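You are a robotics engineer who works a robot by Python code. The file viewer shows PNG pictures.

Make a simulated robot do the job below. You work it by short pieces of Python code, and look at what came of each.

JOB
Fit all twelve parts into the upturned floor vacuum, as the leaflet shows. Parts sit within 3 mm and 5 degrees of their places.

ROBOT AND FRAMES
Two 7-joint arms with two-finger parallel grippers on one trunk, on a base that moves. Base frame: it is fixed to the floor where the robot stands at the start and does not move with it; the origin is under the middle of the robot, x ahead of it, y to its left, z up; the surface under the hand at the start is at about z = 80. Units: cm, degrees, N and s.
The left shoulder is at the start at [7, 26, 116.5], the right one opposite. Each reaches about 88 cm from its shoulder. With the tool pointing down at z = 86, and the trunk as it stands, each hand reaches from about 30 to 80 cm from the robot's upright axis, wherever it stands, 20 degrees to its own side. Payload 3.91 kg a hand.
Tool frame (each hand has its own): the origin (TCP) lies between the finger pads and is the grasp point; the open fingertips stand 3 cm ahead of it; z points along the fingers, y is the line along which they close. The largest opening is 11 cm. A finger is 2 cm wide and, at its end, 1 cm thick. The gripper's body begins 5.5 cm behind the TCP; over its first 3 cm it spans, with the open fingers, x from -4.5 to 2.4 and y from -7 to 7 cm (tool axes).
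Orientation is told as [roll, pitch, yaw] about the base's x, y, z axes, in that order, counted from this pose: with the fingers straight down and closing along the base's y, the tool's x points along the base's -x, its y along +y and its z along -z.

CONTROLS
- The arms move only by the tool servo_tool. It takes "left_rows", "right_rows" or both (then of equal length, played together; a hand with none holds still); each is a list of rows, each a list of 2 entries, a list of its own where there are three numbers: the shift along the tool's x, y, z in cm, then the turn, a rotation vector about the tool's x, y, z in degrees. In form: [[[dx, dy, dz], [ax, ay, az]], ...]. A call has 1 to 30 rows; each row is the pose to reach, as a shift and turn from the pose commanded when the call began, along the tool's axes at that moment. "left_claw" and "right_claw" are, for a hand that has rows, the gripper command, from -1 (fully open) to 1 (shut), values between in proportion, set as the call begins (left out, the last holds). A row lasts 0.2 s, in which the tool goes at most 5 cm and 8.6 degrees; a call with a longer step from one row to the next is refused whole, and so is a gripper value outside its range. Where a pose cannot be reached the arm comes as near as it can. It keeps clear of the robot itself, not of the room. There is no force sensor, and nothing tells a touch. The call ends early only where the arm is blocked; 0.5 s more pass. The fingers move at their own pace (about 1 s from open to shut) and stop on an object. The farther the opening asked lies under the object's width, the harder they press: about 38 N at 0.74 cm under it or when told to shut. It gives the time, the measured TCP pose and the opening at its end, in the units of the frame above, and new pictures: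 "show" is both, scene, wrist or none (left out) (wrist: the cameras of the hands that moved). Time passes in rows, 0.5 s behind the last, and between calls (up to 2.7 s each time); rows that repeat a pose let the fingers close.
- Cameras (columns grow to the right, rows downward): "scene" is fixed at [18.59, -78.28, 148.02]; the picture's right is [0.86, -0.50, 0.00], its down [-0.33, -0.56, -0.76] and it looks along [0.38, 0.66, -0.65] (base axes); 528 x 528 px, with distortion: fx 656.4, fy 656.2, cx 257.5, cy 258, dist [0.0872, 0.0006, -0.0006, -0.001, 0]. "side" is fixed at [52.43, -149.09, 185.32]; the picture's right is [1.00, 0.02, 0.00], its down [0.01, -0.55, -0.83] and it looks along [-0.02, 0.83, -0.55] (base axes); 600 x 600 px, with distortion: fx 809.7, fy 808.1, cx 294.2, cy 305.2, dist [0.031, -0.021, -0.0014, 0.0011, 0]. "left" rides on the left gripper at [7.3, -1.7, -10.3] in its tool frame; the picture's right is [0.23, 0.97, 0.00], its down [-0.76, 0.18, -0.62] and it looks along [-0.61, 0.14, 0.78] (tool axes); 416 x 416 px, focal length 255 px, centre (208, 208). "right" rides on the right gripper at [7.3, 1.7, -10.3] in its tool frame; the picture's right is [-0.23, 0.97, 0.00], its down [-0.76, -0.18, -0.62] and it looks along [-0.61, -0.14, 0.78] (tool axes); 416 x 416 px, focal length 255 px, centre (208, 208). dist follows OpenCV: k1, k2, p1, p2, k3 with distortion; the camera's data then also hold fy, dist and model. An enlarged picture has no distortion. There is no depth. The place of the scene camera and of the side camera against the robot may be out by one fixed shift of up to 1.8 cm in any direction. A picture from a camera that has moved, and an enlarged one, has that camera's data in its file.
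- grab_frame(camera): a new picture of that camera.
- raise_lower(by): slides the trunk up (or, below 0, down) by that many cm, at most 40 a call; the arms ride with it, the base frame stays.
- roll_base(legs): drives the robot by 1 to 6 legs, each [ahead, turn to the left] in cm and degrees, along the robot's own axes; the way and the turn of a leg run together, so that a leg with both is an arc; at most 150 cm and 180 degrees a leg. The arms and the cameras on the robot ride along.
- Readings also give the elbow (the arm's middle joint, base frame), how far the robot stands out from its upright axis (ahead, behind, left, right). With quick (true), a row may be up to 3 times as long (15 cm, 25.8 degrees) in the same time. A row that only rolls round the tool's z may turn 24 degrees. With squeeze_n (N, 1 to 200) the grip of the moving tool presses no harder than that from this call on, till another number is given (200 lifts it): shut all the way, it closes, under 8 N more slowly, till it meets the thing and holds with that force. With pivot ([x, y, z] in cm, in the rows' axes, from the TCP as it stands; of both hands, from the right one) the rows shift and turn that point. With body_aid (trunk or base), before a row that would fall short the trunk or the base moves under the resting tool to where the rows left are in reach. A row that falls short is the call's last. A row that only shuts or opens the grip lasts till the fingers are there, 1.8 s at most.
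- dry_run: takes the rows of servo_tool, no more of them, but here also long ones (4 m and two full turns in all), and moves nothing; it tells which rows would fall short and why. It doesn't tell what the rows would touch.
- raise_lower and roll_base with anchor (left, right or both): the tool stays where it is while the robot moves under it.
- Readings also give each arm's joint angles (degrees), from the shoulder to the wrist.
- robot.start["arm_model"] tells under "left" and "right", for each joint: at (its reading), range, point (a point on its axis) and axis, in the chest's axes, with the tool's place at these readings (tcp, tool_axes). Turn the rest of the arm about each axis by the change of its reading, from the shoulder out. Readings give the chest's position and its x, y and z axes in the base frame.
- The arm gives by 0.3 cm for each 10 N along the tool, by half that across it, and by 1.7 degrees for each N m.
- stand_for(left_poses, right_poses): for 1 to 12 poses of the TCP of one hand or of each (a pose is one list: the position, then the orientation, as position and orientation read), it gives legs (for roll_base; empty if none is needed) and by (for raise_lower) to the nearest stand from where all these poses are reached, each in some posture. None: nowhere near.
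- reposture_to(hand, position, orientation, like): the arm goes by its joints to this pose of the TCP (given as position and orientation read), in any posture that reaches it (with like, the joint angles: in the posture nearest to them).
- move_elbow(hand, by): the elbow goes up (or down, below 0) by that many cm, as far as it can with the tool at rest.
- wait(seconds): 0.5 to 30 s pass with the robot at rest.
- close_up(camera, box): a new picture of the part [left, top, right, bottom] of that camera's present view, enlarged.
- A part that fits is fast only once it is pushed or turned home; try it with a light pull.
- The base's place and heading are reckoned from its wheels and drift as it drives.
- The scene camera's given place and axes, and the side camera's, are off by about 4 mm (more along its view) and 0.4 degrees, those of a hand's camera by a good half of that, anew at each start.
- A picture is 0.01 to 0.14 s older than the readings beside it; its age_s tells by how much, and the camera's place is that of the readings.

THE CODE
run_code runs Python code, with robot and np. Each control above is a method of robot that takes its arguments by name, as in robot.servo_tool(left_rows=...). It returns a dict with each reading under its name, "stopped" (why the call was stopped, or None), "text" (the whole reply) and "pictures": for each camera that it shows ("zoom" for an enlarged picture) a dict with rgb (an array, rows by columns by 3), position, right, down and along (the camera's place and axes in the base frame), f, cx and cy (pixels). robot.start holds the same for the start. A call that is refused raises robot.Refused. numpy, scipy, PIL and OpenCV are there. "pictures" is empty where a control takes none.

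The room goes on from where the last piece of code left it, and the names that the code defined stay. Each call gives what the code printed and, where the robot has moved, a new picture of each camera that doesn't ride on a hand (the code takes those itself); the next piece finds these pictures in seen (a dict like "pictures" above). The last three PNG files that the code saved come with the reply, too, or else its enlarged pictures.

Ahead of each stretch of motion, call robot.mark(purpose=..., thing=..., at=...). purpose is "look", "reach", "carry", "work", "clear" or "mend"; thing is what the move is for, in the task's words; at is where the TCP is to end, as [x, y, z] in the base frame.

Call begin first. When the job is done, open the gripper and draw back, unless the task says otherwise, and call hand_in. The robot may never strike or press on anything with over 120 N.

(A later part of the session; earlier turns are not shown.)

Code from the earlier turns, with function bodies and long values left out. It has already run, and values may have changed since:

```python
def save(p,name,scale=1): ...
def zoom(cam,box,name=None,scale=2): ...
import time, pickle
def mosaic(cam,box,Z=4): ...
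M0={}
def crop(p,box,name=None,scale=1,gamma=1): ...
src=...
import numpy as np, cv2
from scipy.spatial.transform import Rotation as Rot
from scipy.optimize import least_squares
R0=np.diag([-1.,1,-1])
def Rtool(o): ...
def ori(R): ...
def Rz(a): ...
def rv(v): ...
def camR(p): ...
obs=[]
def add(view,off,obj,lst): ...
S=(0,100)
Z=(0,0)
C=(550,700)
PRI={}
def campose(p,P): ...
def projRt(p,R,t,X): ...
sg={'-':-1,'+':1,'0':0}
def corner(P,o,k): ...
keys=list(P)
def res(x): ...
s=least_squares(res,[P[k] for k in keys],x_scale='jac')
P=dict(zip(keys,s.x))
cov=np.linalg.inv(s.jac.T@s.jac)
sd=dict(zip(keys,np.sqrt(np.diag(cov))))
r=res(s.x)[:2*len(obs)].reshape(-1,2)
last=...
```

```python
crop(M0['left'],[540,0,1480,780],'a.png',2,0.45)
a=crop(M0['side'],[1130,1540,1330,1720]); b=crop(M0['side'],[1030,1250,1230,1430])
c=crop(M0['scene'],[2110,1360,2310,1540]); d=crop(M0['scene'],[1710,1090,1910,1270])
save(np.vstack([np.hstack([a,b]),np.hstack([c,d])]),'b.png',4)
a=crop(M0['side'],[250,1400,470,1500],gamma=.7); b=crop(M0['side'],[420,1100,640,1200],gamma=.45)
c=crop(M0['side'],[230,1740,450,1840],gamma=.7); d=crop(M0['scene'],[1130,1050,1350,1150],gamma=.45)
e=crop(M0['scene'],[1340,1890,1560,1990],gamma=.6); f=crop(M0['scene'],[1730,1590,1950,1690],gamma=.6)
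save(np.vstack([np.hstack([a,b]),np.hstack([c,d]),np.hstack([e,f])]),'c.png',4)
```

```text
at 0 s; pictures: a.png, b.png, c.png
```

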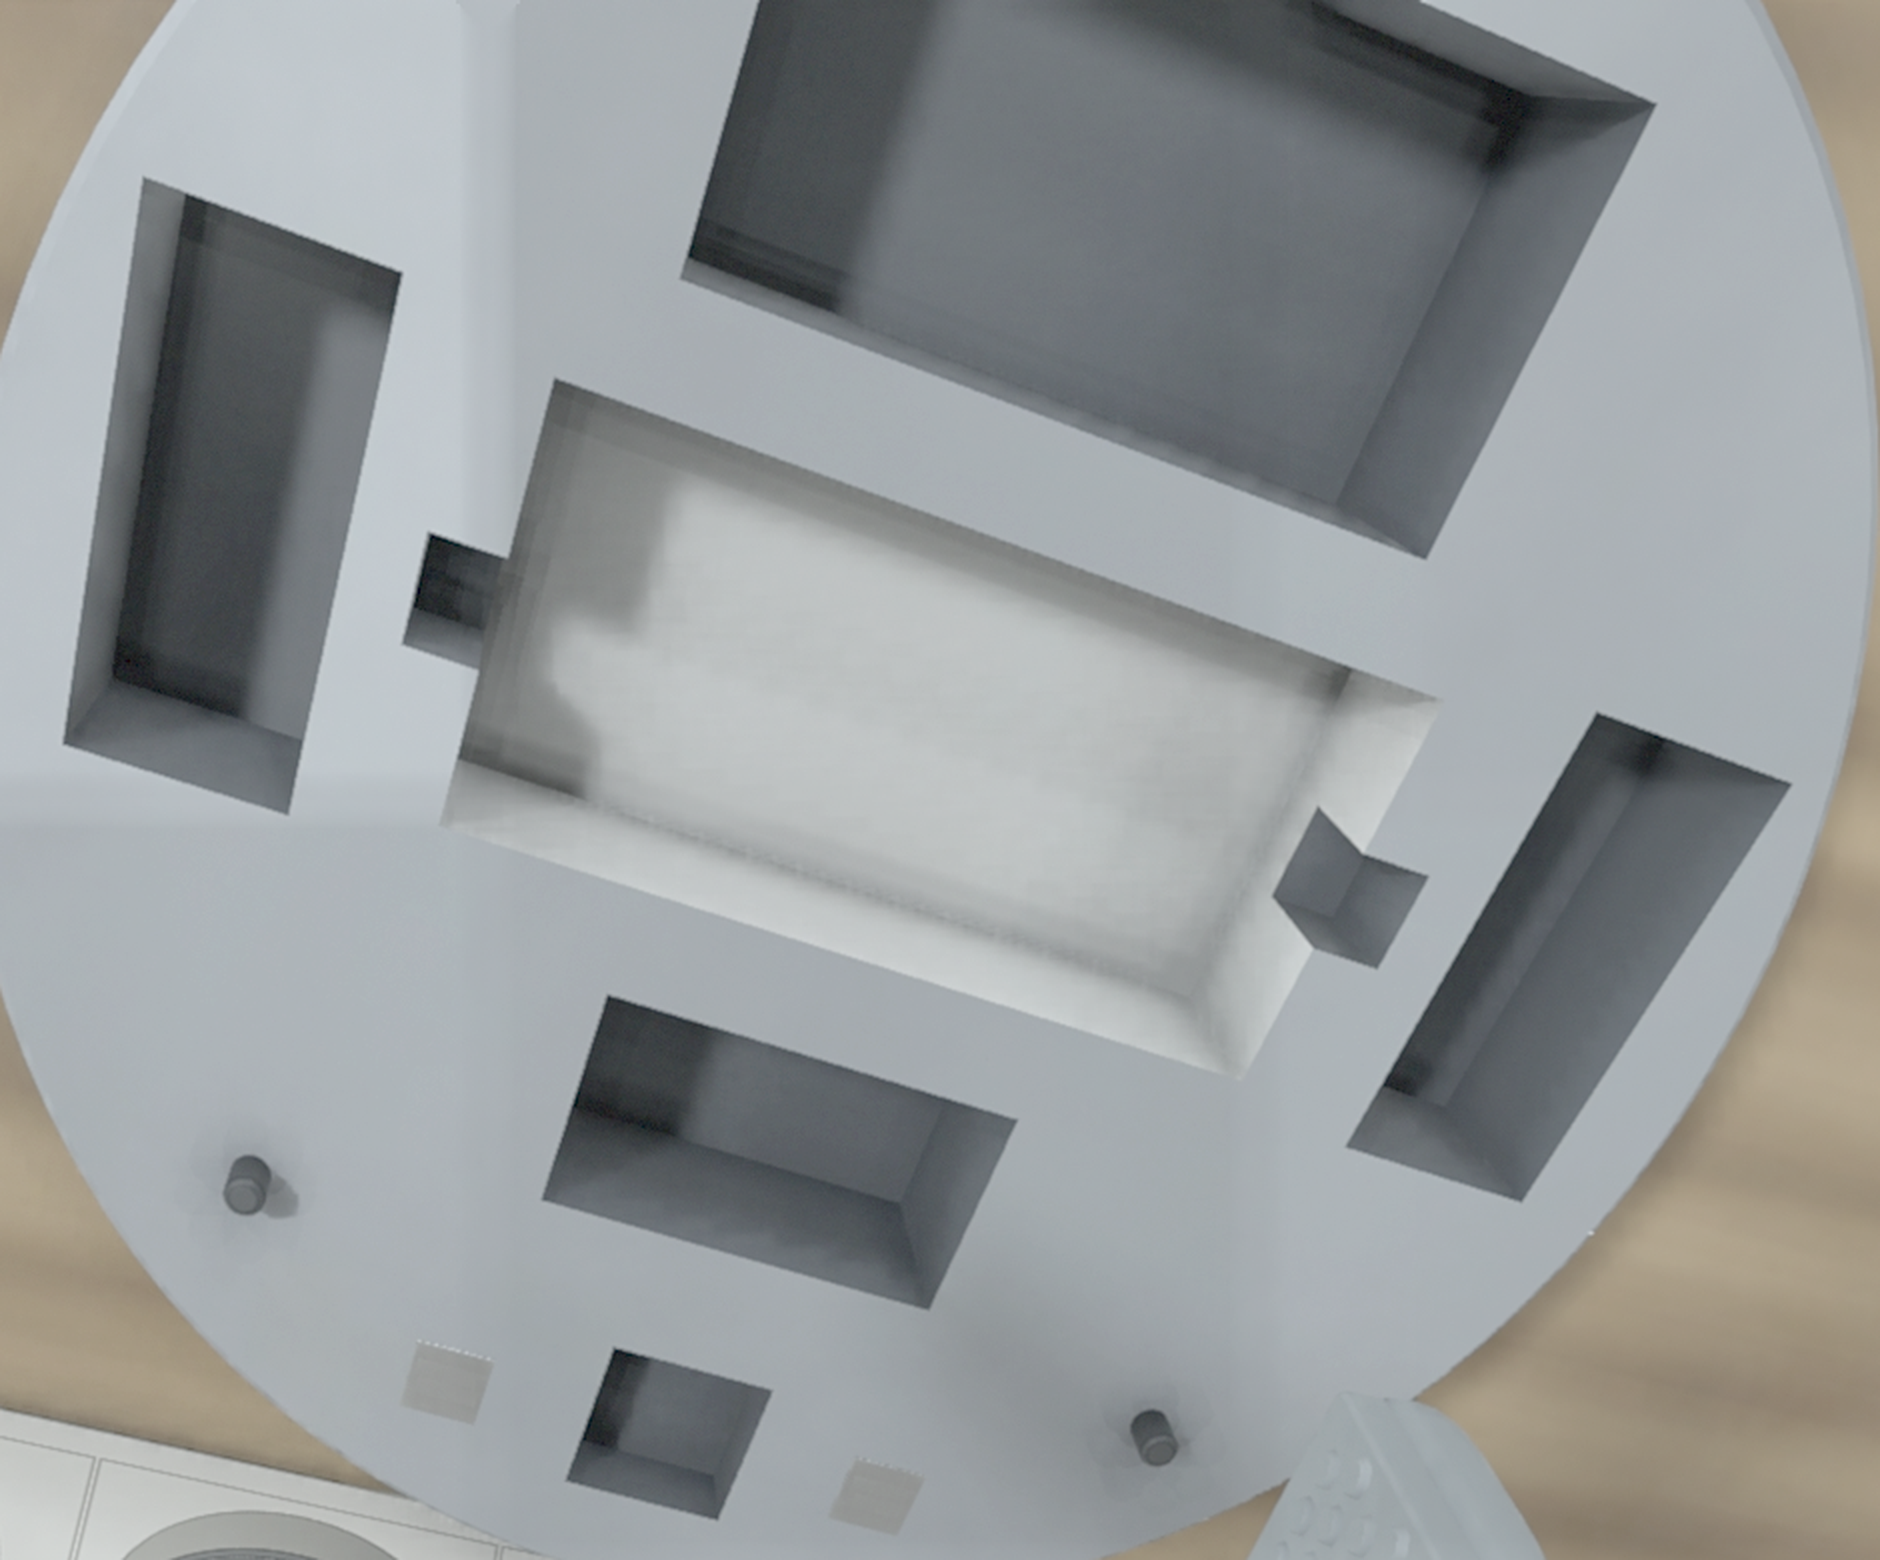

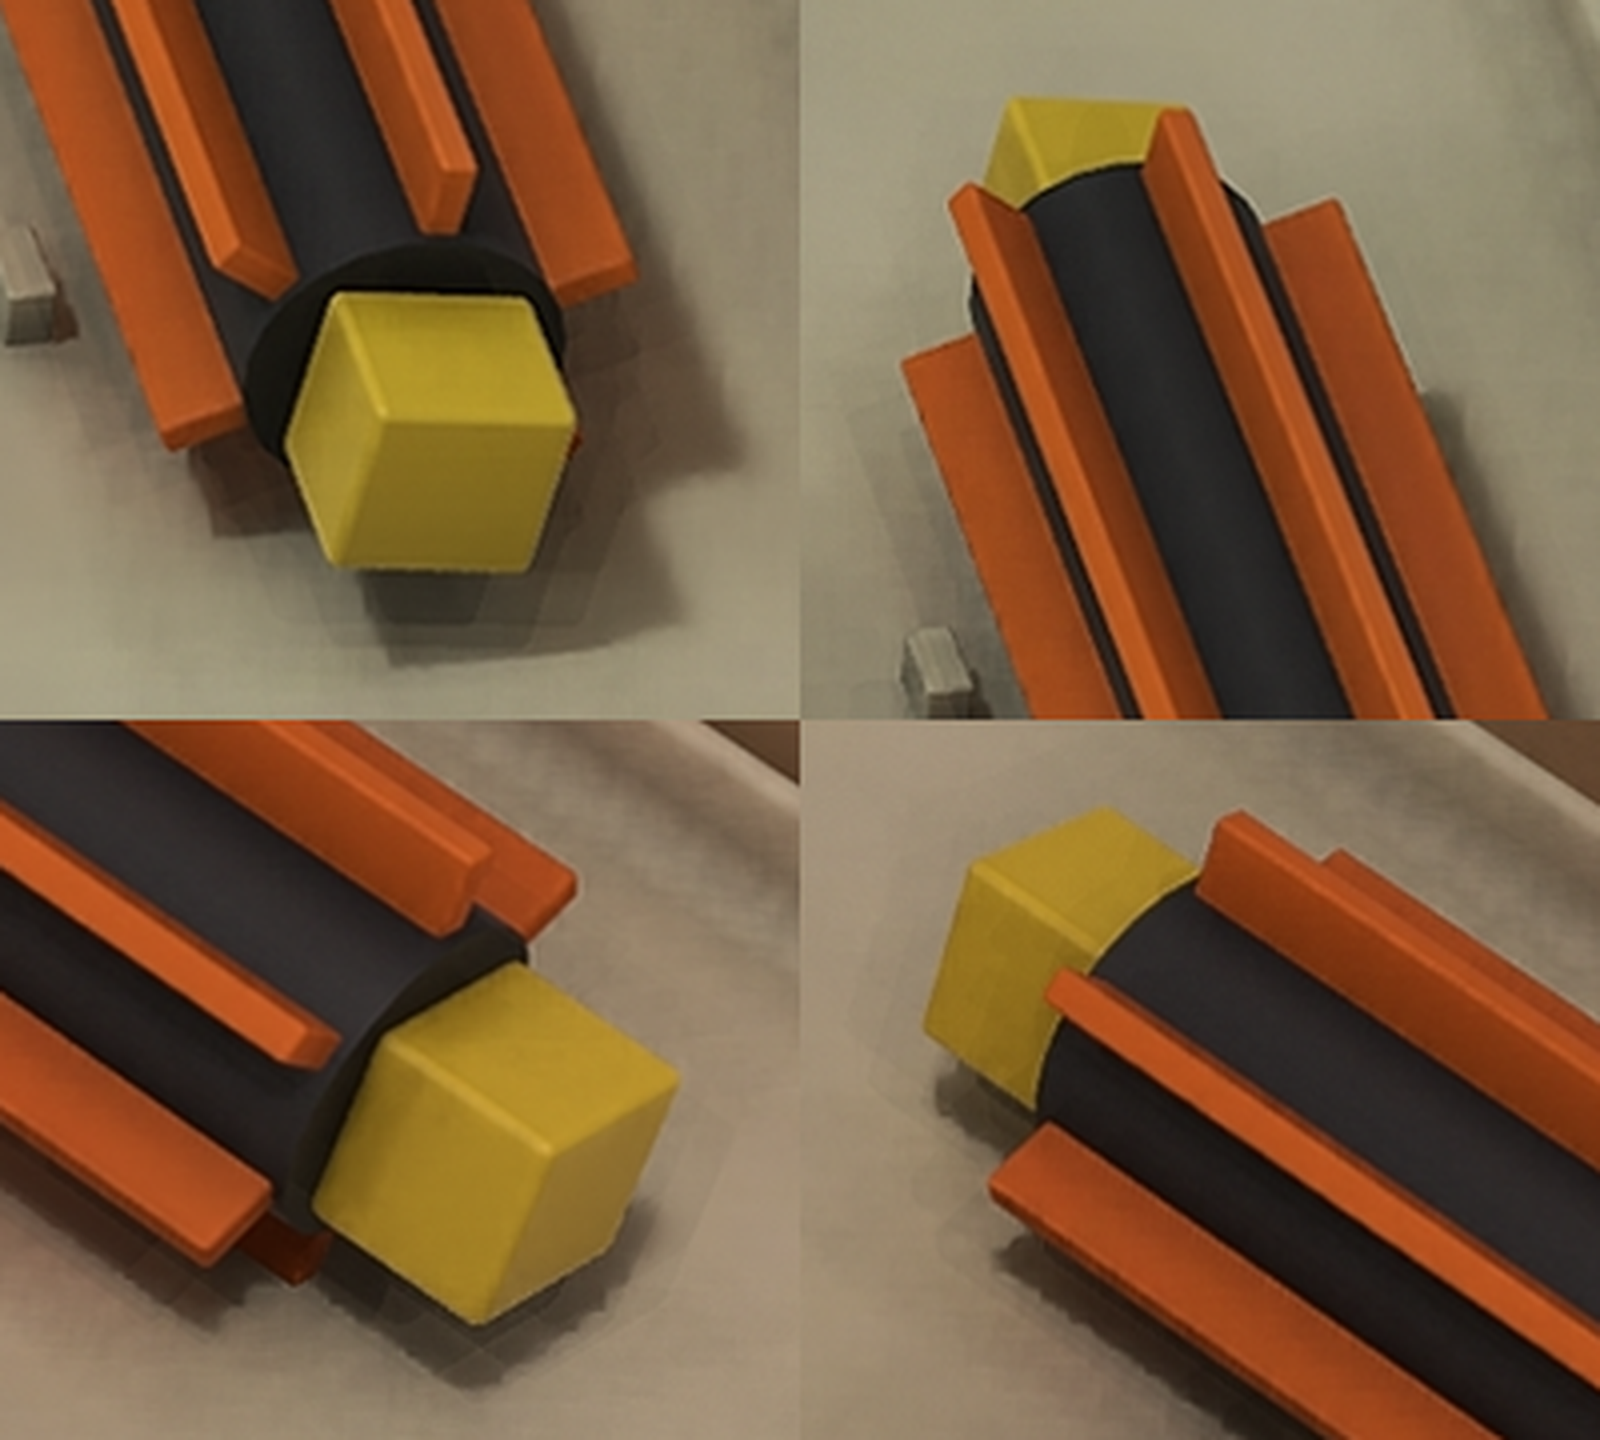

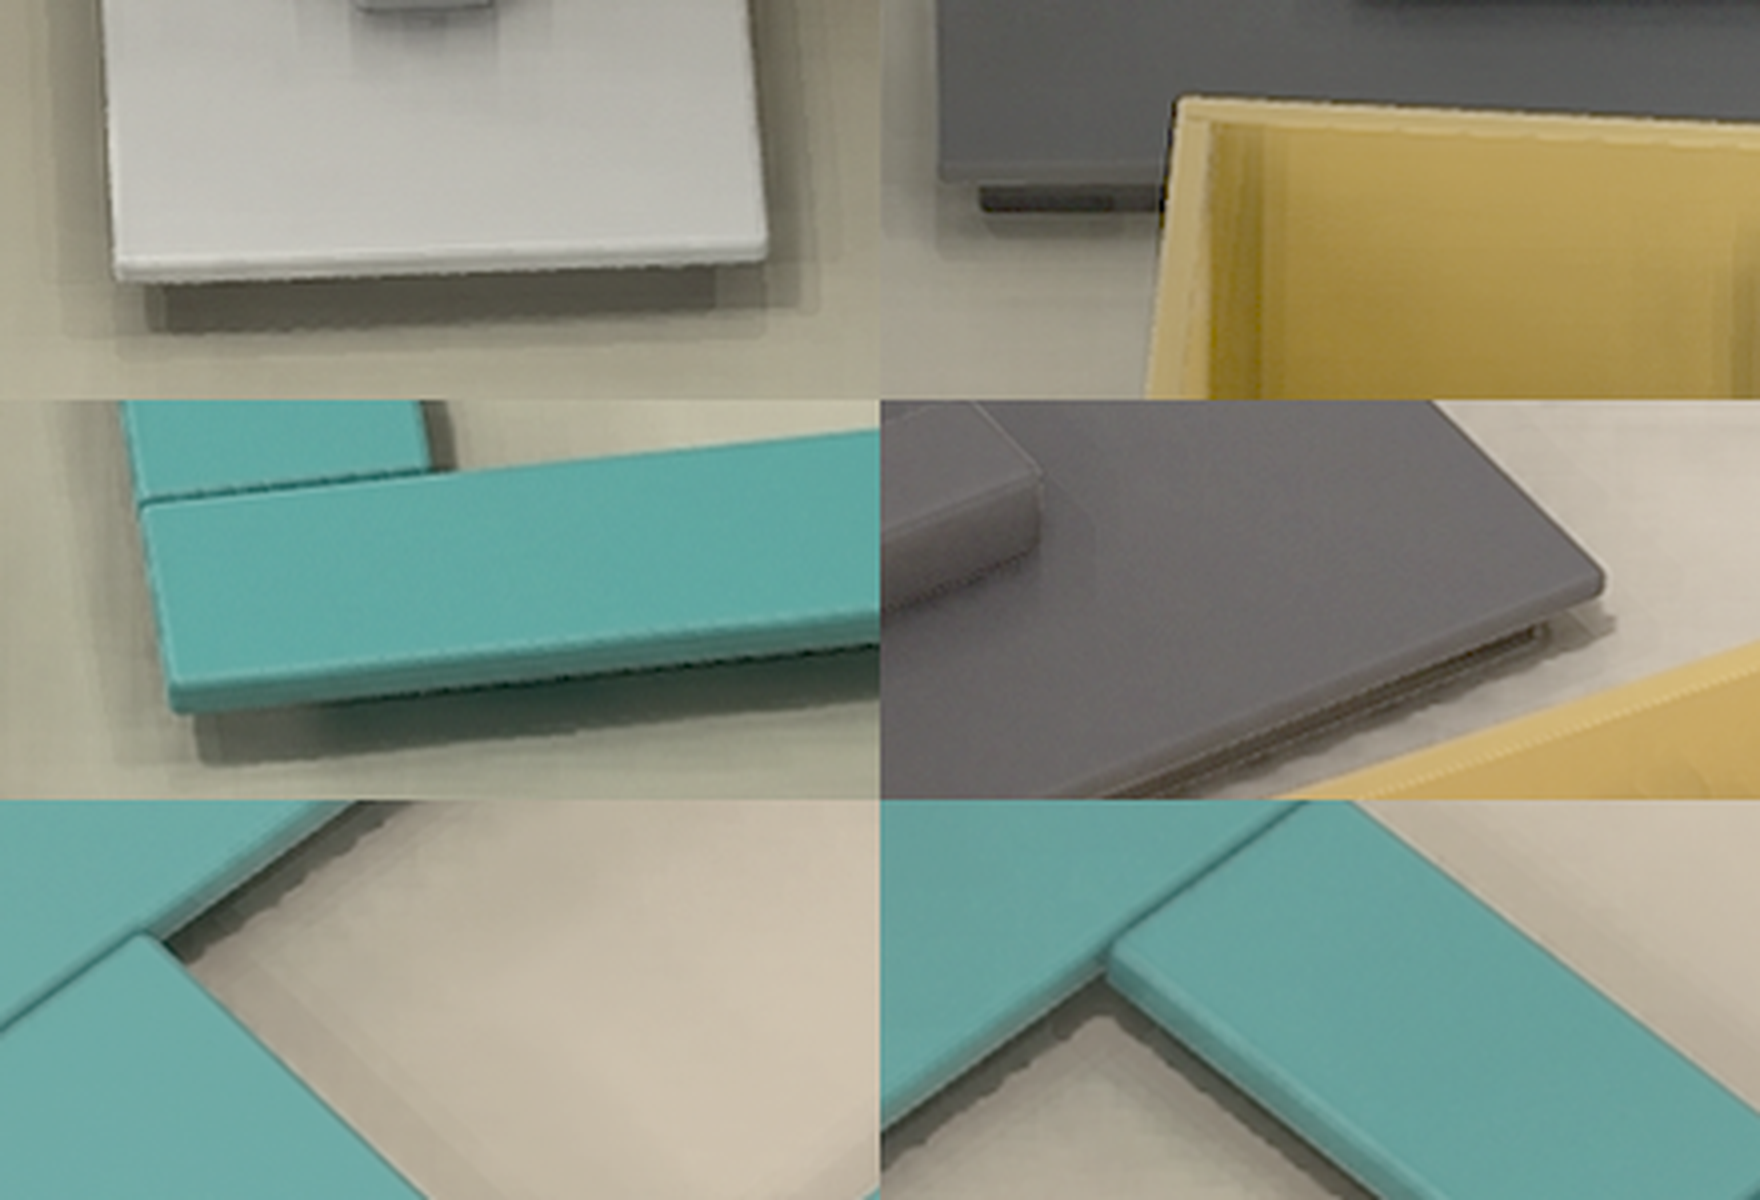

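```python
CP={v:campose(M0[v],P) for v in M0}
OFF={'side':np.array(S),'scene':np.array(C),'left':np.zeros(2),'right':np.zeros(2)}
def ray(p,R,t,uv):
    d=R@np.array([(uv[0]-p['cx'])/p['f'],(uv[1]-p['cy'])/p['f'],1]);return t,d/np.linalg.norm(d)
def tri(**kw):
    A=np.zeros((3,3));b=np.zeros(3);rs=[]
    for v,uv in kw.items():
        o,d=ray(M0[v],*CP[v],np.array(uv)+OFF[v]);m=np.eye(3)-np.outer(d,d);A+=m;b+=m@o;rs.append((o,m))
    X=np.linalg.solve(A,b);return X,max(np.linalg.norm(m@(X-o)) for o,m in rs)
def loc(o,X):
    if o=='v': return Rz(P['vyaw']).T@(X-[P['vx'],P['vy'],P['vz']])
    return Rz(P[o+'.yaw']).T@(X-[P[o+'.x'],P[o+'.y'],P['zt']])
def T(n,o,**kw):
    X,e=tri(**kw);print(n,X.round(2),'loc',loc(o,X).round(2) if o else '',round(e,2));return X
sv=lambda u,v:(u-550,v+100-700)
T('pegL top','v',side=(815,132),scene=sv(650,72),left=(540+1158/2,1450/2))
T('pegR top','v',side=(807,343),scene=sv(827,269),left=(540+245/2,1197/2))
T('tab--','bat',side=(685,1287),scene=(997,712),right=(617,871))
T('tab++','bat',side=(724,1243),scene=(996,647),right=(674,887))
T('cov h --','cov',side=(338,1286),scene=(577,866),right=(611,594))
T('cov h ++','cov',side=(371,1213),scene=(537,761),right=(707,592))
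T('lid h -+','lid',side=(538,961),scene=(463,398),right=(1097,645))
T('lid h +-','lid',side=(680,979),scene=(621,369),right=(1083,754))
T('gua h1 -+','gua',side=(478,1493),scene=(937,1048))
T('gua h1 +-','gua',side=(625,1500),scene=(1093,989))
T('gua h2 -+','gua',side=(509,1628),scene=(1114,1203))
T('gua h2 +-','gua',side=(661,1635),scene=(1274,1141))
T('gua in -+','gua',side=(324,1565),scene=(831,1223))
T('gua in +-','gua',side=(818,1607),scene=(1355,1021))
T('ball','cas',side=(907,1293),scene=(1169,623),right=(709,961))
T('tire A','wA',side=(301,860),scene=(232,392))
T('tire B','wB',side=(598,697),scene=(383,95))
T('rib1','bin',side=(652,1069),scene=(731,483));T('rib2','bin',side=(701,1072),scene=(782,465))
s1=lambda u,v:(1130+u/4,1540+v/4-100); c1=lambda u,v:(2110+u/4-550,1360+(v-720)/4-700)
s2=lambda u,v:(1030+(u-800)/4,1250+v/4-100); c2=lambda u,v:(1710+(u-800)/4-550,1090+(v-720)/4-700)
a=T('cube tl',None,side=s1(383,420),scene=c1(549,1152));b=T('cube tr',None,side=s1(578,418),scene=c1(682,1077));c=T('cube bl',None,side=s1(335,572),scene=c1(481,1327))
d=T('cube far tl',None,side=s2(1012,97),scene=c2(972,865))
f1=T('fin l',None,side=s1(168,440),scene=c1(205,1258));f2=T('fin ul',None,side=s1(226,254),scene=c1(292,1045));f3=T('fin ur',None,side=s1(458,171),scene=c1(484,857));f4=T('fin r',None,side=s1(636,270),scene=c1(578,882))
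g1=T('fin l far',None,side=s2(903,368),scene=c2(991,1186));g3=T('fin ur far',None,side=s2(1172,109),scene=c2(1231,818))
# pocket floors
def floor(o,k,uv):
    X=corner(P,o,k);best=min(np.arange(0,7,.02),key=lambda h:np.linalg.norm(projRt(M0['left'],*CP['left'],X-[0,0,h])[0]-uv));print(o,'depth',round(best,2))
L=lambda u,v:(540+u/2,v/2)
floor('pWR','+-t',L(115,680));floor('pWL','++t',L(1443,1105));floor('pBat','++t',L(901,1203));floor('pCas','++t',L(714,1476));floor('pRol','++t',L(1192,997));floor('pSlot','++t',L(1334,916));floor('pBin','++t',L(1336,506));floor('pBin','-+t',L(1530,96))
T('leaf foot',None,side=(1099,703),scene=(740-0,-0+0)) if 0 else None
```

```text
pegL top [66.7  41.55 88.3 ] loc [10.57  9.34  1.07] 0.02
pegR top [65.39 22.87 88.27] loc [10.56 -9.39  1.04] 0.03
tab-- [ 58.73 -31.7   84.98] loc [-0.23 -1.21  4.36] 0.06
tab++ [ 60.07 -29.69  85.04] loc [0.16 1.18 4.42] 0.04
cov h -- [ 47.86 -28.54  82.19] loc [-0.54 -1.76  1.57] 0.06
cov h ++ [ 48.75 -24.95  82.26] loc [0.59 1.76 1.64] 0.14
lid h -+ [ 54.36 -10.91  82.26] loc [-2.48  0.58  1.64] 0.08
lid h +- [ 59.28 -12.03  82.28] loc [ 2.43 -0.64  1.66] 0.04
gua h1 -+ [ 52.37 -38.27  82.36] loc [-2.14  3.52  1.74] 0.06
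gua h1 +- [ 56.79 -38.7   82.45] loc [2.16 2.4  1.83] 0.0
gua h2 -+ [ 53.3  -44.08  82.38] loc [-2.15 -2.36  1.76] 0.05
gua h2 +- [ 57.69 -44.54  82.49] loc [ 2.12 -3.51  1.87] 0.04
gua in -+ [ 47.71 -40.68  81.53] loc [-7.12  1.89  0.91] 0.02
gua in +- [ 62.49 -42.14  81.39] loc [ 7.23 -1.9   0.77] 0.01
ball [ 65.89 -30.07  83.43] loc [ 0.02 -0.01  2.81] 0.03
tire A [ 46.13 -12.69  87.57] loc [-0.   -0.37  6.95] 0.16
tire B [56.51 -2.09 87.45] loc [0.2  0.34 6.83] 0.08
rib1 [ 58.04 -19.98  84.39] loc [-0.86  2.15  3.77] 0.07
rib2 [ 59.68 -20.12  84.41] loc [0.79 2.13 3.79] 0.05
cube tl [ 74.6  -41.18  83.18] loc  0.04
cube tr [ 76.08 -40.98  82.98] loc  0.0
cube bl [ 74.36 -41.26  81.71] loc  0.03
cube far tl [ 72.09 -23.83  83.23] loc  0.0
fin l [ 73.27 -39.84  81.67] loc  0.01
fin ul [ 73.55 -39.81  83.53] loc  0.01
fin ur [ 75.25 -39.62  84.22] loc  0.03
fin r [ 76.73 -39.37  83.02] loc  0.03
fin l far [ 71.15 -25.52  81.77] loc  0.02
fin ur far [ 73.17 -25.25  84.26] loc  0.01
pWR depth 4.54
pWL depth 4.54
pBat depth 4.72
pCas depth 1.68
pRol depth 3.98
pSlot depth 2.74
pBin depth 4.82
pBin depth 4.86
at 0 s; pictures: none, as the robot has not moved
```

```python
AM=robot.start['arm_model']
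def fk(side,q,full=False):
    m=AM[side];R=np.eye(3);t=np.zeros(3);pts=[];axs=[]
    for i in range(7):
        a=np.array(m['axis'][i]);a=a/np.linalg.norm(a);p=np.array(m['point'][i])
        pts.append(R@p+t);axs.append(R@a)
        Ri=rv(a*(q[i]-m['at'][i]));t=R@(p-Ri@p)+t;R=R@Ri
    pos=R@np.array(m['tcp'])+t;Rt=R@np.array(m['tool_axes']).T
    return (pos,Rt,np.array(pts),np.array(axs)) if full else (pos,Rt)
def ik(side,pos,Rt,q0,w=0.02):
    lo,hi=np.array(AM[side]['range']).T
    def f(q):
        p,R=fk(side,q);return np.r_[p-pos,np.degrees(Rot.from_matrix(R@Rt.T).as_rotvec())*0.5,w*0.1*(q-q0)]
    s=least_squares(f,np.clip(q0,lo+1.01,hi-1.01),bounds=(lo+1,hi-1),max_nfev=60)
    return s.x,np.linalg.norm(s.fun[:6])
poses={'bat':(59.4,-30.7,87.2,-114),'pBat':(62.9,32.5,89,-94),'cov':(48.3,-26.75,84.5,-86),'wA':(46,-12.3,88.5,-80),'wB':(56.4,-2.5,88.5,12),'pWL':(56.3,45,91,-4),'pWR':(54.7,21,91,-4),
'rol':(74,-32.5,84,-82),'pRol':(55.5,33,87,-94),'gua':(55,-41.4,84.6,9),'gua2':(55,-41.4,84.6,-171),'bin':(58.75,-22.2,87,-4),'bin2':(58.75,-22.2,87,-184),'pBin':(47.4,33.5,90.5,-94),'fil':(45.5,-4,86,-109),'pFil':(47.4,33.5,88,-4),'lid':(56.9,-11.4,84.5,1),'sB':(68.5,-13,84,-90),'pegL':(66.7,41.5,90.5,-90),'cas':(65.9,-30,85.3,-76),'pCas':(69.3,32,90.3,-94)}
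q0=np.array(AM['left']['at'])
for h in [-45,-55]:
    print('heading',h)
    for k,(x,y,z,ps) in poses.items():
        pc=Rz(h).T@np.array([x,y,z-116.44]);Rc=Rz(h).T@Rtool([0,0,ps])
        qs=q0.copy();qs[6]=np.clip(144+(ps-h)-np.degrees(np.arctan2(pc[1]-26,pc[0]-7)),-170,170)
        q,e=ik('left',pc,Rc,qs)
        el=Rz(h)@fk('left',q,True)[2][3]+[0,0,116.44]
        print(k,'d',round(np.hypot(pc[0]-7,pc[1]-26)),'err',round(e,2),q.round(0),'elbow',el.round(0))
```

```text
heading -45
bat d 57 err 0.0 [ 101.   13. -125.   67.  -63.   22.   77.] elbow [ 54.  -9. 122.]
pBat d 44 err 0.0 [ 78. 108. -85. 105. -83.   2.  38.] elbow [ 44.  46. 118.]
cov d 47 err 0.0 [ 100.   17. -120.   96.  -63.    7.  127.] elbow [ 55.  -7. 121.]
wA d 34 err 0.0 [ 108.   34. -120.  129.  -66.   -1.  146.] elbow [ 59.   4. 125.]
wB d 37 err 10.67 [ 81.  67. -85. 103. -83.   5. 171.] elbow [ 60.  25. 114.]
pWL d 46 err 0.0 [ 79. 125. -87. 101. -83.   5. 108.] elbow [ 33.  50. 120.]
pWR d 32 err 0.01 [ 60. 103. -64. 135. -83.   2. 165.] elbow [ 47.  43. 120.]
rol d 68 err 3.27 [  89.    4. -146.   22.  -54.   48.   90.] elbow [ 51. -13. 113.]
pRol d 38 err 0.0 [ 88. 117. -95. 120. -83.  -3.  44.] elbow [ 38.  48. 117.]
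gua d 63 err 1.22 [  86.  -16. -120.    7.  -79.   28.  171.] elbow [ 39. -21. 112.]
gua2 d 63 err 0.0 [  95.  -10. -145.   39.  -51.   45.   27.] elbow [ 43. -19. 117.]
bin d 50 err 3.95 [ 90.  29. -97.  73. -83.   5. 171.] elbow [ 59.  -0. 116.]
bin2 d 50 err 0.0 [ 103.   27. -123.   89.  -64.   12.   13.] elbow [ 58.  -0. 123.]
pBin d 31 err 0.0 [ 81. 128. -87. 137. -83.   1.  51.] elbow [ 31.  50. 120.]
fil d 28 err 0.0 [ 106.   44. -126.  140.  -65.  -11.  117.] elbow [ 61.  11. 123.]
pFil d 31 err 0.0 [ 86. 127. -94. 136. -83.  -3. 139.] elbow [ 32.  50. 118.]
lid d 42 err 7.2 [ 79.  49. -86.  92. -83.  -2. 171.] elbow [ 61.  13. 111.]
sB d 52 err 0.0 [ 101.   39. -127.   81.  -61.   13.   88.] elbow [ 61.   7. 121.]
pegL d 52 err 0.0 [ 72. 108. -81.  82. -83.   6.  20.] elbow [ 44.  45. 120.]
cas d 61 err 0.0 [  98.   10. -134.   50.  -59.   32.  105.] elbow [ 53. -10. 119.]
pCas d 50 err 0.01 [ 59. 100. -66.  89. -83.   5.  31.] elbow [ 48.  42. 120.]
heading -55
bat d 52 err 0.0 [ 104.   30. -125.   83.  -64.   15.   83.] elbow [ 58.  -9. 123.]
pBat d 44 err 0.0 [ 84. 123. -91. 104. -83.   2.  32.] elbow [ 42.  43. 118.]
cov d 43 err 0.0 [ 102.   31. -122.  108.  -63.    2.  134.] elbow [ 59.  -8. 122.]
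wA d 30 err 0.0 [ 111.   47. -125.  139.  -66.   -5.  152.] elbow [ 62.   2. 125.]
wB d 33 err 10.77 [ 29.  84. -32. 113. -83.   3. 171.] elbow [ 59.  27. 113.]
pWL d 47 err 0.0 [ 82. 138. -91.  96. -83.   6.  99.] elbow [ 33.  46. 120.]
pWR d 32 err 0.0 [ 77. 120. -82. 137. -83.   2. 158.] elbow [ 44.  42. 120.]
rol d 64 err 0.11 [  89.   15. -146.   23.  -59.   49.   86.] elbow [ 53. -16. 113.]
pRol d 38 err 0.0 [ 89. 133. -96. 118. -83.  -3.  36.] elbow [ 36.  46. 117.]
gua d 59 err 2.14 [  84.   -8. -129.    3.  -83.   38.  169.] elbow [ 40. -25. 111.]
gua2 d 59 err 0.0 [  98.   11. -129.   59.  -61.   25.   26.] elbow [ 51. -19. 120.]
bin d 46 err 6.03 [ 88.  46. -94.  83. -83.   4. 171.] elbow [ 62.   0. 115.]
bin2 d 46 err 0.0 [ 107.   43. -125.  101.  -65.    7.   17.] elbow [ 61.  -1. 123.]
pBin d 33 err 0.0 [ 83. 145. -90. 134. -83.   1.  39.] elbow [ 28.  47. 120.]
fil d 24 err 2.03 [ 117.   53. -146.  143.  -55.  -13.  113.] elbow [ 62.   7. 125.]
pFil d 33 err 0.0 [ 87. 145. -95. 132. -83.  -3. 128.] elbow [ 29.  47. 118.]
lid d 38 err 8.21 [ 66.  67. -73. 103. -83.  -3. 171.] elbow [ 62.  15. 110.]
sB d 49 err 0.0 [ 106.   56. -131.   92.  -62.    8.   90.] elbow [ 63.   8. 121.]
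pegL d 53 err 0.0 [ 80. 122. -89.  79. -83.   7.  13.] elbow [ 43.  42. 120.]
cas d 56 err 0.0 [ 101.   30. -128.   68.  -62.   20.  109.] elbow [ 58.  -9. 121.]
pCas d 50 err 0.0 [ 77. 115. -86.  89. -83.   5.  26.] elbow [ 47.  40. 120.]
at 0 s; pictures: none, as the robot has not moved
```

```python
from scipy.ndimage import map_coordinates
def B(c,h,rho=0.1,e=True): return dict(t='box',c=np.array(c,float),h=np.array(h,float),rho=rho,e=e)
def BZ(a,b,z0,z1,x=0,y=0,rho=0.1,e=True): return B([x,y,(z0+z1)/2],[a/2,b/2,(z1-z0)/2],rho,e)
def CY(r,z0,z1,x=0,y=0,rho=0.1,e=True): return dict(t='cyl',c=np.array([x,y,(z0+z1)/2]),h=np.array([r,r,(z1-z0)/2]),rho=rho,e=e)
def RIM(a,b,x=0,y=0,z=0): return dict(t='rim',c=np.array([x,y,z],float),h=np.array([a/2,b/2,0]),rho=0,e=True)
# part frames: X along the long side, origin in the middle of the underside
def prims(m,P):
    g=lambda k:P[m+'.'+k]
    if m=='vac': return [RIM(g('wa'),g('wb'),0,g('wy')),RIM(g('wa'),g('wb'),0,-g('wy')),RIM(g('ba'),g('bb'),g('bx')),RIM(g('ra'),g('rb')),RIM(g('ta'),g('tb'),g('tx')),RIM(g('ca'),g('ca'),g('cx')),RIM(g('sa'),g('sb')),
                         CY(g('pr'),0,g('ph'),g('px'),g('py'),0.08),CY(g('pr'),0,g('ph'),g('px'),-g('py'),0.08)]
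    if m=='bat': return [BZ(g('a'),g('b'),0,g('h')),BZ(g('ha'),g('hb'),g('h'),g('hh'),rho=.05)]
    if m=='cov': return [BZ(g('a'),g('b'),g('h')-g('t'),g('h'),rho=.07),BZ(g('ha'),g('hb'),g('h'),g('hh'),rho=.15)]
    if m=='lid': return [BZ(g('a'),g('b'),g('h')-g('t'),g('h'),rho=.07),BZ(g('ha'),g('hb'),g('h'),g('hh'),rho=.15)]
    if m=='whe': return [BZ(g('a'),g('b'),0,g('h')),BZ(6.3,1.9,g('h'),g('h')+1.2,e=False),BZ(5.2,1.9,g('h'),g('h')+2.1,e=False),BZ(3.4,1.9,g('h'),g('h')+2.7,e=False)]
    if m=='fil': return [BZ(g('a'),g('b'),0,g('h'),rho=.07)]
    if m=='bin': return [BZ(g('a'),g('b'),0,g('h'),rho=.05),RIM(g('a')-2*g('t'),g('b')-2*g('t'),z=g('h'))]
    if m=='cas': return [BZ(g('a'),g('a'),0,g('h')),CY(g('r'),g('h'),g('hh'),rho=.05),BZ(1.7,1.7,g('hh'),g('hh')+1,e=False)]
    if m=='gua': return [BZ(g('a'),g('b'),g('h')-g('t'),g('h'),rho=.08),RIM(g('ia'),g('ib'),z=g('h')),BZ(g('ha'),g('hb'),g('h'),g('hh'),y=g('hy'),rho=.15),BZ(g('ha'),g('hb'),g('h'),g('hh'),y=-g('hy'),rho=.15)]
    if m=='sbr': return [CY(g('r'),0,g('h'),rho=.15)]
    if m=='rol':
        L=[B([s*(g('L')/2-g('cl')/2),0,0],[g('cl')/2,g('c')/2,g('c')/2],.08) for s in(1,-1)]
        for k in range(6):
            b=B([0,(g('R')+1.2)/2,0],[g('fl')/2,(g('R')-1.2)/2,g('ft')/2],.04);b['R']=rv([30+60*k,0,0]);b['long']=True;L.append(b)
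        for k in range(3):
            b=B([0,0,0],[g('L')/2-g('cl'),1.13,.65],0,False);b['R']=rv([60*k,0,0]);L.append(b)
        return L
def pose6(P,k): return Rz(P[k+'.yaw'])@rv([0,P[k+'.ry'],0])@rv([P[k+'.rx'],0,0]),np.array([P[k+'.x'],P[k+'.y'],P[k+'.z']])
def setpose(P,k,x,y,z,yaw,rx=0,ry=0): P.update({k+'.x':x,k+'.y':y,k+'.z':z,k+'.yaw':yaw,k+'.rx':rx,k+'.ry':ry})
def viewcam(V,P):
    R,t=campose(V['pic'],P);n=V['name']
    if n+'.t0' in P:
        c=V['tool'][1];D=rv([P[f'{n}.r{i}'] for i in range(3)]);R=D@R;t=c+D@(t-c)+[P[f'{n}.t{i}'] for i in range(3)]
    return R,t
def viewtool(V,P):
    R,t=V['tool'];n=V['name']
    if n+'.t0' in P: R=rv([P[f'{n}.r{i}'] for i in range(3)])@R;t=t+[P[f'{n}.t{i}'] for i in range(3)]
    return R,t
HR=np.diag([1.,-1,-1])   # hand frame used for held parts: X = tool x, Z up along the tool
def objpose(V,P,spec):
    m,k,mode=spec;R,t=pose6(P,k)
    if mode=='hand':
        Rt,tt=viewtool(V,P);return Rt@HR@R,tt+Rt@HR@t
    if mode=='tray': t=t+[0,0,P['zt']]
    if V.get('old'): D=Rz(P['od.yaw']);R=D@R;t=D@t+[P['od.x'],P['od.y'],0]
    return R,t
def occluders(V,P):
    O=[]
    for spec in V['objs']:
        R,t=objpose(V,P,spec)
        for i,p in enumerate(prims(spec[0],P)):
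            if p['t']=='rim':continue
            Rp=R@p.get('R',np.eye(3));h=p['h']*([.85,.85,1] if p['t']=='cyl' else 1)
            O.append(((spec[1],i),Rp,t+Rp@p['c'],h))
    for (R,t),w in V.get('hands',[]):
        for s in(1,-1):
            O.append((None,R,t+R@[0,s*(w/2+.55),2.0],np.array([1.15,.7,1.15])));O.append((None,R,t+R@[0,s*(w/2+1.0),-2.5],np.array([1.3,1.15,3.6])))
        O.append((None,R,t+R@[-1.05,0,-7],np.array([3.55,7.3,1.6])))
    return O
def blocked(X,c,O,skip):
    out=np.zeros(len(X),bool)
    for key,R,t,h in O:
        if key==skip: continue
        o=(X-t)@R;d=(c-X)@R;d=np.where(abs(d)<1e-9,1e-9,d)
        hh=h if key is None else np.maximum(h-0.02,0)+(0.06 if key[0]!=skip[0] else 0)
        t1=(-hh-o)/d;t2=(hh-o)/d;tn=np.minimum(t1,t2).max(1);tf=np.maximum(t1,t2).min(1)
        out|=(tn<tf)&(tf>0.004)&(tn<1)
    return out
def samples(V,P,step=0.25):
    Rc,tc=viewcam(V,P);O=occluders(V,P);out=[];pic=V['pic'];H,W=pic['rgb'].shape[:2]
    for spec in V['objs']:
        if spec[1] in V.get('noedge',[]):continue
        R,t=objpose(V,P,spec)
        for i,p in enumerate(prims(spec[0],P)):
            if not p['e'] or (spec[1],i) in V.get('noedge',[]):continue
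            Rp=R@p.get('R',np.eye(3));cl=Rp.T@(tc-t)-p['c'];h=p['h'];SS=[];NN=[];TT=[];WW=[]
            def put(s,n,tg,w): SS.append(s);NN.append(n);TT.append(tg);WW.append(w)
            I=np.eye(3)
            if p['t'] in('box','rim'):
                for ax in range(3 if p['t']=='box' else 2):
                    a,b=[j for j in range(3) if j!=ax]
                    if h[ax]<0.25:continue
                    for sa in(1,-1):
                        for sb in((1,-1) if p['t']=='box' else (1,)):
                            va=cl[a]*sa>h[a];vb=cl[b]*sb>h[b]
                            if p['t']=='box' and not(va or vb):continue
                            if p.get('long') and ax==0 and sa<0:continue
                            e=I[a]*sa+I[b]*sb
                            if p['t']=='rim': n=e*0;w=1
                            elif va and vb:
                                n=e/2**.5;w=.3
                                if min(h[a],h[b])<.2:continue
                            else:
                                n=np.cross(I[ax],cl-e*h);n/=np.linalg.norm(n);n*=np.sign(n@e);w=1
                            if p['t']=='box' and ax<2 and sb<0 and not p.get('long') and spec[0]!='rol': w*=.4 if (i==0) else .3
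                            k=max(2,int(2*h[ax]/step));m=1-min(.15/h[ax],.5)
                            for u in np.linspace(-m,m,k):
                                if spec[0]=='vac' and i==3 and ax==0 and abs(u*h[0])<1.0:continue
                                if spec[0]=='vac' and i==6 and ax==1: continue
                                put(e+I[ax]*u,n,I[ax],w)
                        if spec[0]=='vac' and i==6 and ax==1:
                            for u in np.r_[np.linspace(.87,.98,5),-np.linspace(.87,.98,5)]: put(I[0]*sa+I[1]*u,np.zeros(3),I[1],1)
            else:
                for th in np.arange(0,360,10):
                    e=np.array([np.cos(np.radians(th)),np.sin(np.radians(th)),0]);tg=np.array([-e[1],e[0],0]);front=cl@e>h[0]
                    for sz in(1,-1):
                        if sz<0 and not front:continue
                        ee=e+I[2]*sz
                        if sz>0 and front: n=ee/2**.5;w=.15
                        else: n=np.cross(tg,cl-ee*h);n/=np.linalg.norm(n);n*=np.sign(n@ee);w=1 if sz>0 else .5
                        put(ee,n,tg,w)
                az=np.arctan2(cl[1],cl[0]);da=np.arccos(min(1,h[0]/np.hypot(*cl[:2])))
                for s in(1,-1):
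                    e=np.array([np.cos(az+s*da),np.sin(az+s*da),0])
                    for u in np.linspace(-.7,.7,6):put(e+I[2]*u,e,I[2],1)
            if not SS:continue
            SS,NN,TT,WW=map(np.array,(SS,NN,TT,WW))
            X=t+(p['c']+SS*np.maximum(h-p['rho'],0)+NN*p['rho'])@Rp.T
            ok=((X-tc)@Rc[:,2]>2)&~blocked(X,tc,[o for o in O if not(p['t']=='rim' and o[0]==(spec[1],0))],(spec[1],i))
            if 'zmin' in V and spec[1] in V['zmin']: ok&=X[:,2]>V['zmin'][spec[1]]
            uv=projRt(pic,Rc,tc,X);tg=projRt(pic,Rc,tc,X+0.01*TT@Rp.T)-uv;ln=np.linalg.norm(tg,axis=1);tg/=ln[:,None]+1e-12
            ok&=(uv[:,0]>12)&(uv[:,0]<W-12)&(uv[:,1]>12)&(uv[:,1]<H-12)
            if ok.any(): out.append(dict(spec=spec,i=i,S=SS[ok],N=NN[ok],w=WW[ok],uv=uv[ok],n=np.c_[-tg[ok,1],tg[ok,0]]))
    return out
def search(V,sm,Rr):
    if 'g' not in V: V['g']=cv2.GaussianBlur((255*(V['pic']['rgb']/255.)**0.7).astype(np.float32),(0,0),1.0)
    ds=np.arange(-Rr-1,Rr+1.01,.5)
    for s in sm:
        tg=np.c_[s['n'][:,1],-s['n'][:,0]];pr=0
        for o in(-3,-1.5,0,1.5,3):
            q=(s['uv'][:,None]+ds[None,:,None]*s['n'][:,None]+o*tg[:,None]).astype(np.float32)
            pr=pr+cv2.remap(V['g'],q[...,0],q[...,1],cv2.INTER_LINEAR,borderMode=cv2.BORDER_REPLICATE)/5
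        g=np.linalg.norm(pr[:,2:]-pr[:,:-2],axis=2);d=ds[1:-1]
        pk=np.zeros_like(g,bool);pk[:,1:-1]=(g[:,1:-1]>=g[:,2:])&(g[:,1:-1]>g[:,:-2])
        sc=g*pk*np.exp(-.5*(d/(Rr*.7))**2);j=np.clip(sc.argmax(1),1,len(d)-2);a=np.arange(len(j))
        den=g[a,j-1]-2*g[a,j]+g[a,j+1];off=np.clip(.5*(g[a,j-1]-g[a,j+1])/np.where(abs(den)<1e-6,-1e-6,den),-1,1)
        s['d']=d[j]+.5*off;s['m']=s['uv']+s['d'][:,None]*s['n'];s['wt']=s['w']*np.clip((g[a,j]-1.5)/6,0,1)*(sc.max(1)>0)
def edgeres(V,sm,P):
    Rc,tc=viewcam(V,P);out=[];cache={}
    for s in sm:
        if s['spec'] not in cache: cache[s['spec']]=(objpose(V,P,s['spec']),prims(s['spec'][0],P))
        (R,t),pp=cache[s['spec']];p=pp[s['i']];Rp=R@p['R'] if 'R' in p else R
        X=t+(p['c']+s['S']*np.maximum(p['h']-p['rho'],0)+s['N']*p['rho'])@Rp.T
        out.append(((projRt(V['pic'],Rc,tc,X)-s['m'])*s['n']).sum(1))
    return np.concatenate(out) if out else np.zeros(0)
def fit(Vs,P,free,radii=(6,4,3),sig=2.0,verbose=True,extra=None):
    """free: {key:(mean or None,sd)}"""
    P=dict(P);ks=list(free);mu=np.array([P[k] if free[k][0] is None else free[k][0] for k in ks]);sd=np.array([free[k][1] for k in ks])
    for Rr in radii:
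        SM=[samples(V,P) for V in Vs]
        for V,sm in zip(Vs,SM): search(V,sm,Rr)
        w0=np.concatenate([s['wt'] for sm in SM for s in sm])
        def rr(Q): return np.concatenate([edgeres(V,sm,Q) for V,sm in zip(Vs,SM)])
        r0=rr(P);J=np.zeros((len(r0),len(ks)))
        for j,k in enumerate(ks):
            Q=dict(P);Q[k]+=1e-3;J[:,j]=(rr(Q)-r0)/1e-3
        x0=np.array([P[k] for k in ks]);dx=np.zeros(len(ks))
        if extra:
            e0=np.array(extra(P));Je=np.array([(np.array(extra({**P,k:P[k]+1e-3}))-e0)/1e-3 for k in ks]).T
        for it in range(12):
            r=r0+J@dx;c=max(0.9,Rr/2*0.7**it);w=w0/(1+(r/c)**2)/sig**2
            A=J.T@(J*w[:,None])+np.diag(1/sd**2);b=-J.T@(w*r0)+(mu-x0)/sd**2
            if extra: A=A+Je.T@Je;b=b-Je.T@e0
            dx=np.linalg.solve(A,b)
        for k,v in zip(ks,x0+dx):P[k]=float(v)
    r=r0+J@dx;SD=dict(zip(ks,np.sqrt(np.diag(np.linalg.inv(A)))))
    if verbose: print('n',int((w0>0).sum()),'median |r| px',np.median(abs(r[w0>0])).round(2),'inliers',np.mean(abs(r[w0>0])<1.5).round(2))
    return P,SD
def show(P,SD):
    last=None
    for k in SD:
        g=k.split('.')[0]
        if g!=last: print(('\n' if last else '')+g,end=': ');last=g
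        print(f"{k.split('.')[-1]}={P[k]:.3f}({SD[k]:.3f})",end=' ')
    print()
def overlay(V,P,name=None,box=None,scale=1,gamma=.65):
    im=(255*(V['pic']['rgb']/255.)**gamma).astype(np.uint8)
    l,t,r,b=box or (0,0,im.shape[1],im.shape[0]);im=cv2.resize(im[t:b,l:r],None,fx=scale,fy=scale,interpolation=cv2.INTER_CUBIC if scale>=1 else cv2.INTER_AREA)
    for s in samples(V,P):
        for u,v in s['uv']: cv2.circle(im,(int(((u-l+.5)*scale-.5)*16),int(((v-t+.5)*scale-.5)*16)),20,(255,0,0),-1,cv2.LINE_AA,4)
    if name: save(im,name)
    return im
G={k:P[k] for k in P if k.split('.')[0] in('scene','side','left','right') or k in('zt','sh0','sh1','sh2')}
dims={'vac':dict(wa=8,wb=3.8,wy=12,ba=6,bb=12.4,bx=-8.1,ra=6.76,rb=15.2,ta=4.16,tb=8,tx=7.4,ca=3.37,cx=13.8,sa=1.7,sb=17.85,pr=.4,ph=1.1,px=10.57,py=9.37),
'bat':dict(a=7.75,b=3.95,h=3.43,ha=2.4,hb=.4,hh=4.4),'cov':dict(a=9.1,b=5.13,h=.74,t=.25,ha=3.6,hb=1.2,hh=1.62),'lid':dict(a=12.15,b=5.8,h=.68,t=.25,ha=4.95,hb=1.2,hh=1.65),
'whe':dict(a=7.75,b=3.52,h=4.27),'fil':dict(a=5.16,b=1.17,h=3.6),'bin':dict(a=12.15,b=5.75,h=4.84,t=.22),'cas':dict(a=3.12,h=1.63,r=1.3,hh=2.6),
'gua':dict(a=18.7,b=7.7,h=.83,t=.3,ia=14.35,ib=3.8,ha=4.35,hb=1.15,hy=2.95,hh=1.8),'sbr':dict(r=1.25,h=1.38),'rol':dict(L=17.55,cl=1.4,c=1.5,R=1.87,fl=14.5,ft=.25)}
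for m,d in dims.items():
    for k,v in d.items(): G[m+'.'+k]=v
setpose(G,'V',P['vx'],P['vy'],P['vz'],P['vyaw'])
for k,o,dy in [('Bat','bat',-90),('Cov','cov',-90),('WA','wA',-90),('WB','wB',0),('Fil','fil',-90),('Bin','bin',0),('Lid','lid',0),('Cas','cas',-90),('Gua','gua',0),('SA','sA',0),('SB','sB',0)]:
    setpose(G,k,P[o+'.x'],P[o+'.y'],0,P[o+'.yaw']+dy)
setpose(G,'Rol',73.97,-32.45,1.73,8.25-90,rx=-8.5)
G.update({'od.x':0,'od.y':0,'od.yaw':0})
SPEC={'V':('vac','V','w'),**{k:(m,k,'tray') for k,m in dict(Bat='bat',Cov='cov',WA='whe',WB='whe',Fil='fil',Bin='bin',Lid='lid',Cas='cas',Gua='gua',SA='sbr',SB='sbr',Rol='rol').items()}}
st=robot.start
hl=((Rtool(st['left_orientation']),np.array(st['left_position'])),11);hr=((Rtool(st['right_orientation']),np.array(st['right_position'])),11)
V0=[dict(name='v0'+c,pic=M0[c],objs=list(SPEC.values()),hands=[hl,hr],old=True) for c in M0]
free={k:v for k,v in PRI.items() if k in G and (k.split('.')[0] in('scene','side','left','right') or k[:2]=='sh')}
free['zt']=(None,1)
for m,d in dims.items():
    for k in d: free[m+'.'+k]=(None,.15)
for k in SPEC:
    for a in('x','y'):free[k+'.'+a]=(None,1)
    if k not in('SA','SB'):free[k+'.yaw']=(None,3)
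free['V.z']=(None,1);free['Rol.z']=(None,.3);free['Rol.rx']=(None,3)
t0=time.time();G1,SD=fit(V0,G,free,radii=(5,4,3));print(time.time()-t0);show(G1,SD)
overlay(V0[3],G1,'a.png',(200,150,1400,1900));overlay(V0[2],G1,'b.png',(550,700,2400,2250))
```

```text
n 8600 median |r| px 0.2 inliers 0.9
10.85831069946289
scene: t0=-0.058(0.229) r0=0.231(0.031) t1=0.057(0.213) r1=0.080(0.080) t2=-0.226(0.369) r2=-0.145(0.065) 
side: t0=0.053(0.232) r0=0.126(0.031) t1=0.037(0.214) r1=0.242(0.082) t2=0.570(0.390) r2=0.179(0.059) 
left: t0=-0.100(0.116) r0=-0.075(0.093) t1=-0.101(0.113) r1=-0.016(0.090) t2=-0.023(0.108) r2=-0.163(0.083) 
right: t0=0.109(0.113) r0=-0.187(0.069) t1=0.080(0.112) r1=0.072(0.084) t2=-0.022(0.107) r2=0.141(0.080) 
sh0: sh0=-0.433(0.309) 
sh1: sh1=0.656(0.375) 
sh2: sh2=-1.298(0.312) 
zt: zt=80.701(0.140) 
vac: wa=7.956(0.020) wb=3.802(0.013) wy=11.970(0.026) ba=5.966(0.016) bb=12.378(0.032) bx=-8.080(0.017) ra=6.779(0.016) rb=15.192(0.038) ta=4.167(0.015) tb=7.986(0.028) tx=7.377(0.017) ca=3.378(0.018) cx=13.755(0.030) sa=1.691(0.022) sb=17.762(0.051) pr=0.386(0.007) ph=1.031(0.015) px=10.561(0.023) py=9.374(0.022) 
bat: a=7.837(0.024) b=4.043(0.014) h=3.535(0.018) ha=2.372(0.055) hb=0.385(0.027) hh=4.546(0.041) 
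cov: a=9.171(0.036) b=5.172(0.020) h=0.855(0.023) t=0.262(0.037) ha=3.618(0.041) hb=1.204(0.020) hh=1.749(0.028) 
lid: a=12.225(0.034) b=5.874(0.031) h=0.829(0.021) t=0.254(0.032) ha=4.998(0.036) hb=1.235(0.026) hh=1.759(0.021) 
whe: a=7.817(0.020) b=3.640(0.014) h=4.338(0.021) 
fil: a=5.117(0.037) b=1.205(0.014) h=3.735(0.027) 
bin: a=12.232(0.027) b=5.865(0.016) h=4.894(0.015) t=0.301(0.006) 
cas: a=3.229(0.015) h=1.755(0.024) r=1.396(0.009) hh=2.773(0.033) 
gua: a=18.750(0.042) b=7.836(0.022) h=0.919(0.018) t=0.296(0.019) ia=14.374(0.034) ib=3.985(0.015) ha=4.363(0.023) hb=1.264(0.014) hy=2.941(0.009) hh=1.821(0.020) 
sbr: r=1.312(0.009) h=1.448(0.022) 
rol: L=17.571(0.043) cl=1.389(0.021) c=1.577(0.014) R=1.889(0.006) fl=14.539(0.043) ft=0.284(0.011) 
V: x=55.493(0.121) y=32.711(0.123) yaw=-4.002(0.097) 
Bat: x=59.443(0.123) y=-30.619(0.129) yaw=-114.463(0.148) 
Cov: x=48.323(0.115) y=-26.667(0.122) yaw=-86.187(0.148) 
WA: x=46.086(0.107) y=-12.287(0.110) yaw=-80.216(0.162) 
WB: x=56.395(0.110) y=-2.480(0.111) yaw=12.694(0.205) 
Fil: x=45.502(0.106) y=-3.980(0.109) yaw=-108.850(0.229) 
Bin: x=58.751(0.118) y=-22.130(0.120) yaw=-3.856(0.111) 
Lid: x=56.855(0.112) y=-11.413(0.114) yaw=0.945(0.150) 
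Cas: x=65.901(0.128) y=-29.964(0.132) yaw=-75.394(0.535) 
Gua: x=55.072(0.129) y=-41.314(0.141) yaw=9.106(0.103) 
SA: x=68.892(0.121) y=-3.868(0.119) 
SB: x=68.588(0.123) y=-12.984(0.122) 
Rol: x=73.957(0.137) y=-32.346(0.140) yaw=-81.795(0.103) 
V: z=87.448(0.131) 
Rol: z=1.834(0.022) rx=-9.126(0.188)
at 0 s; pictures: a.png, b.png
```

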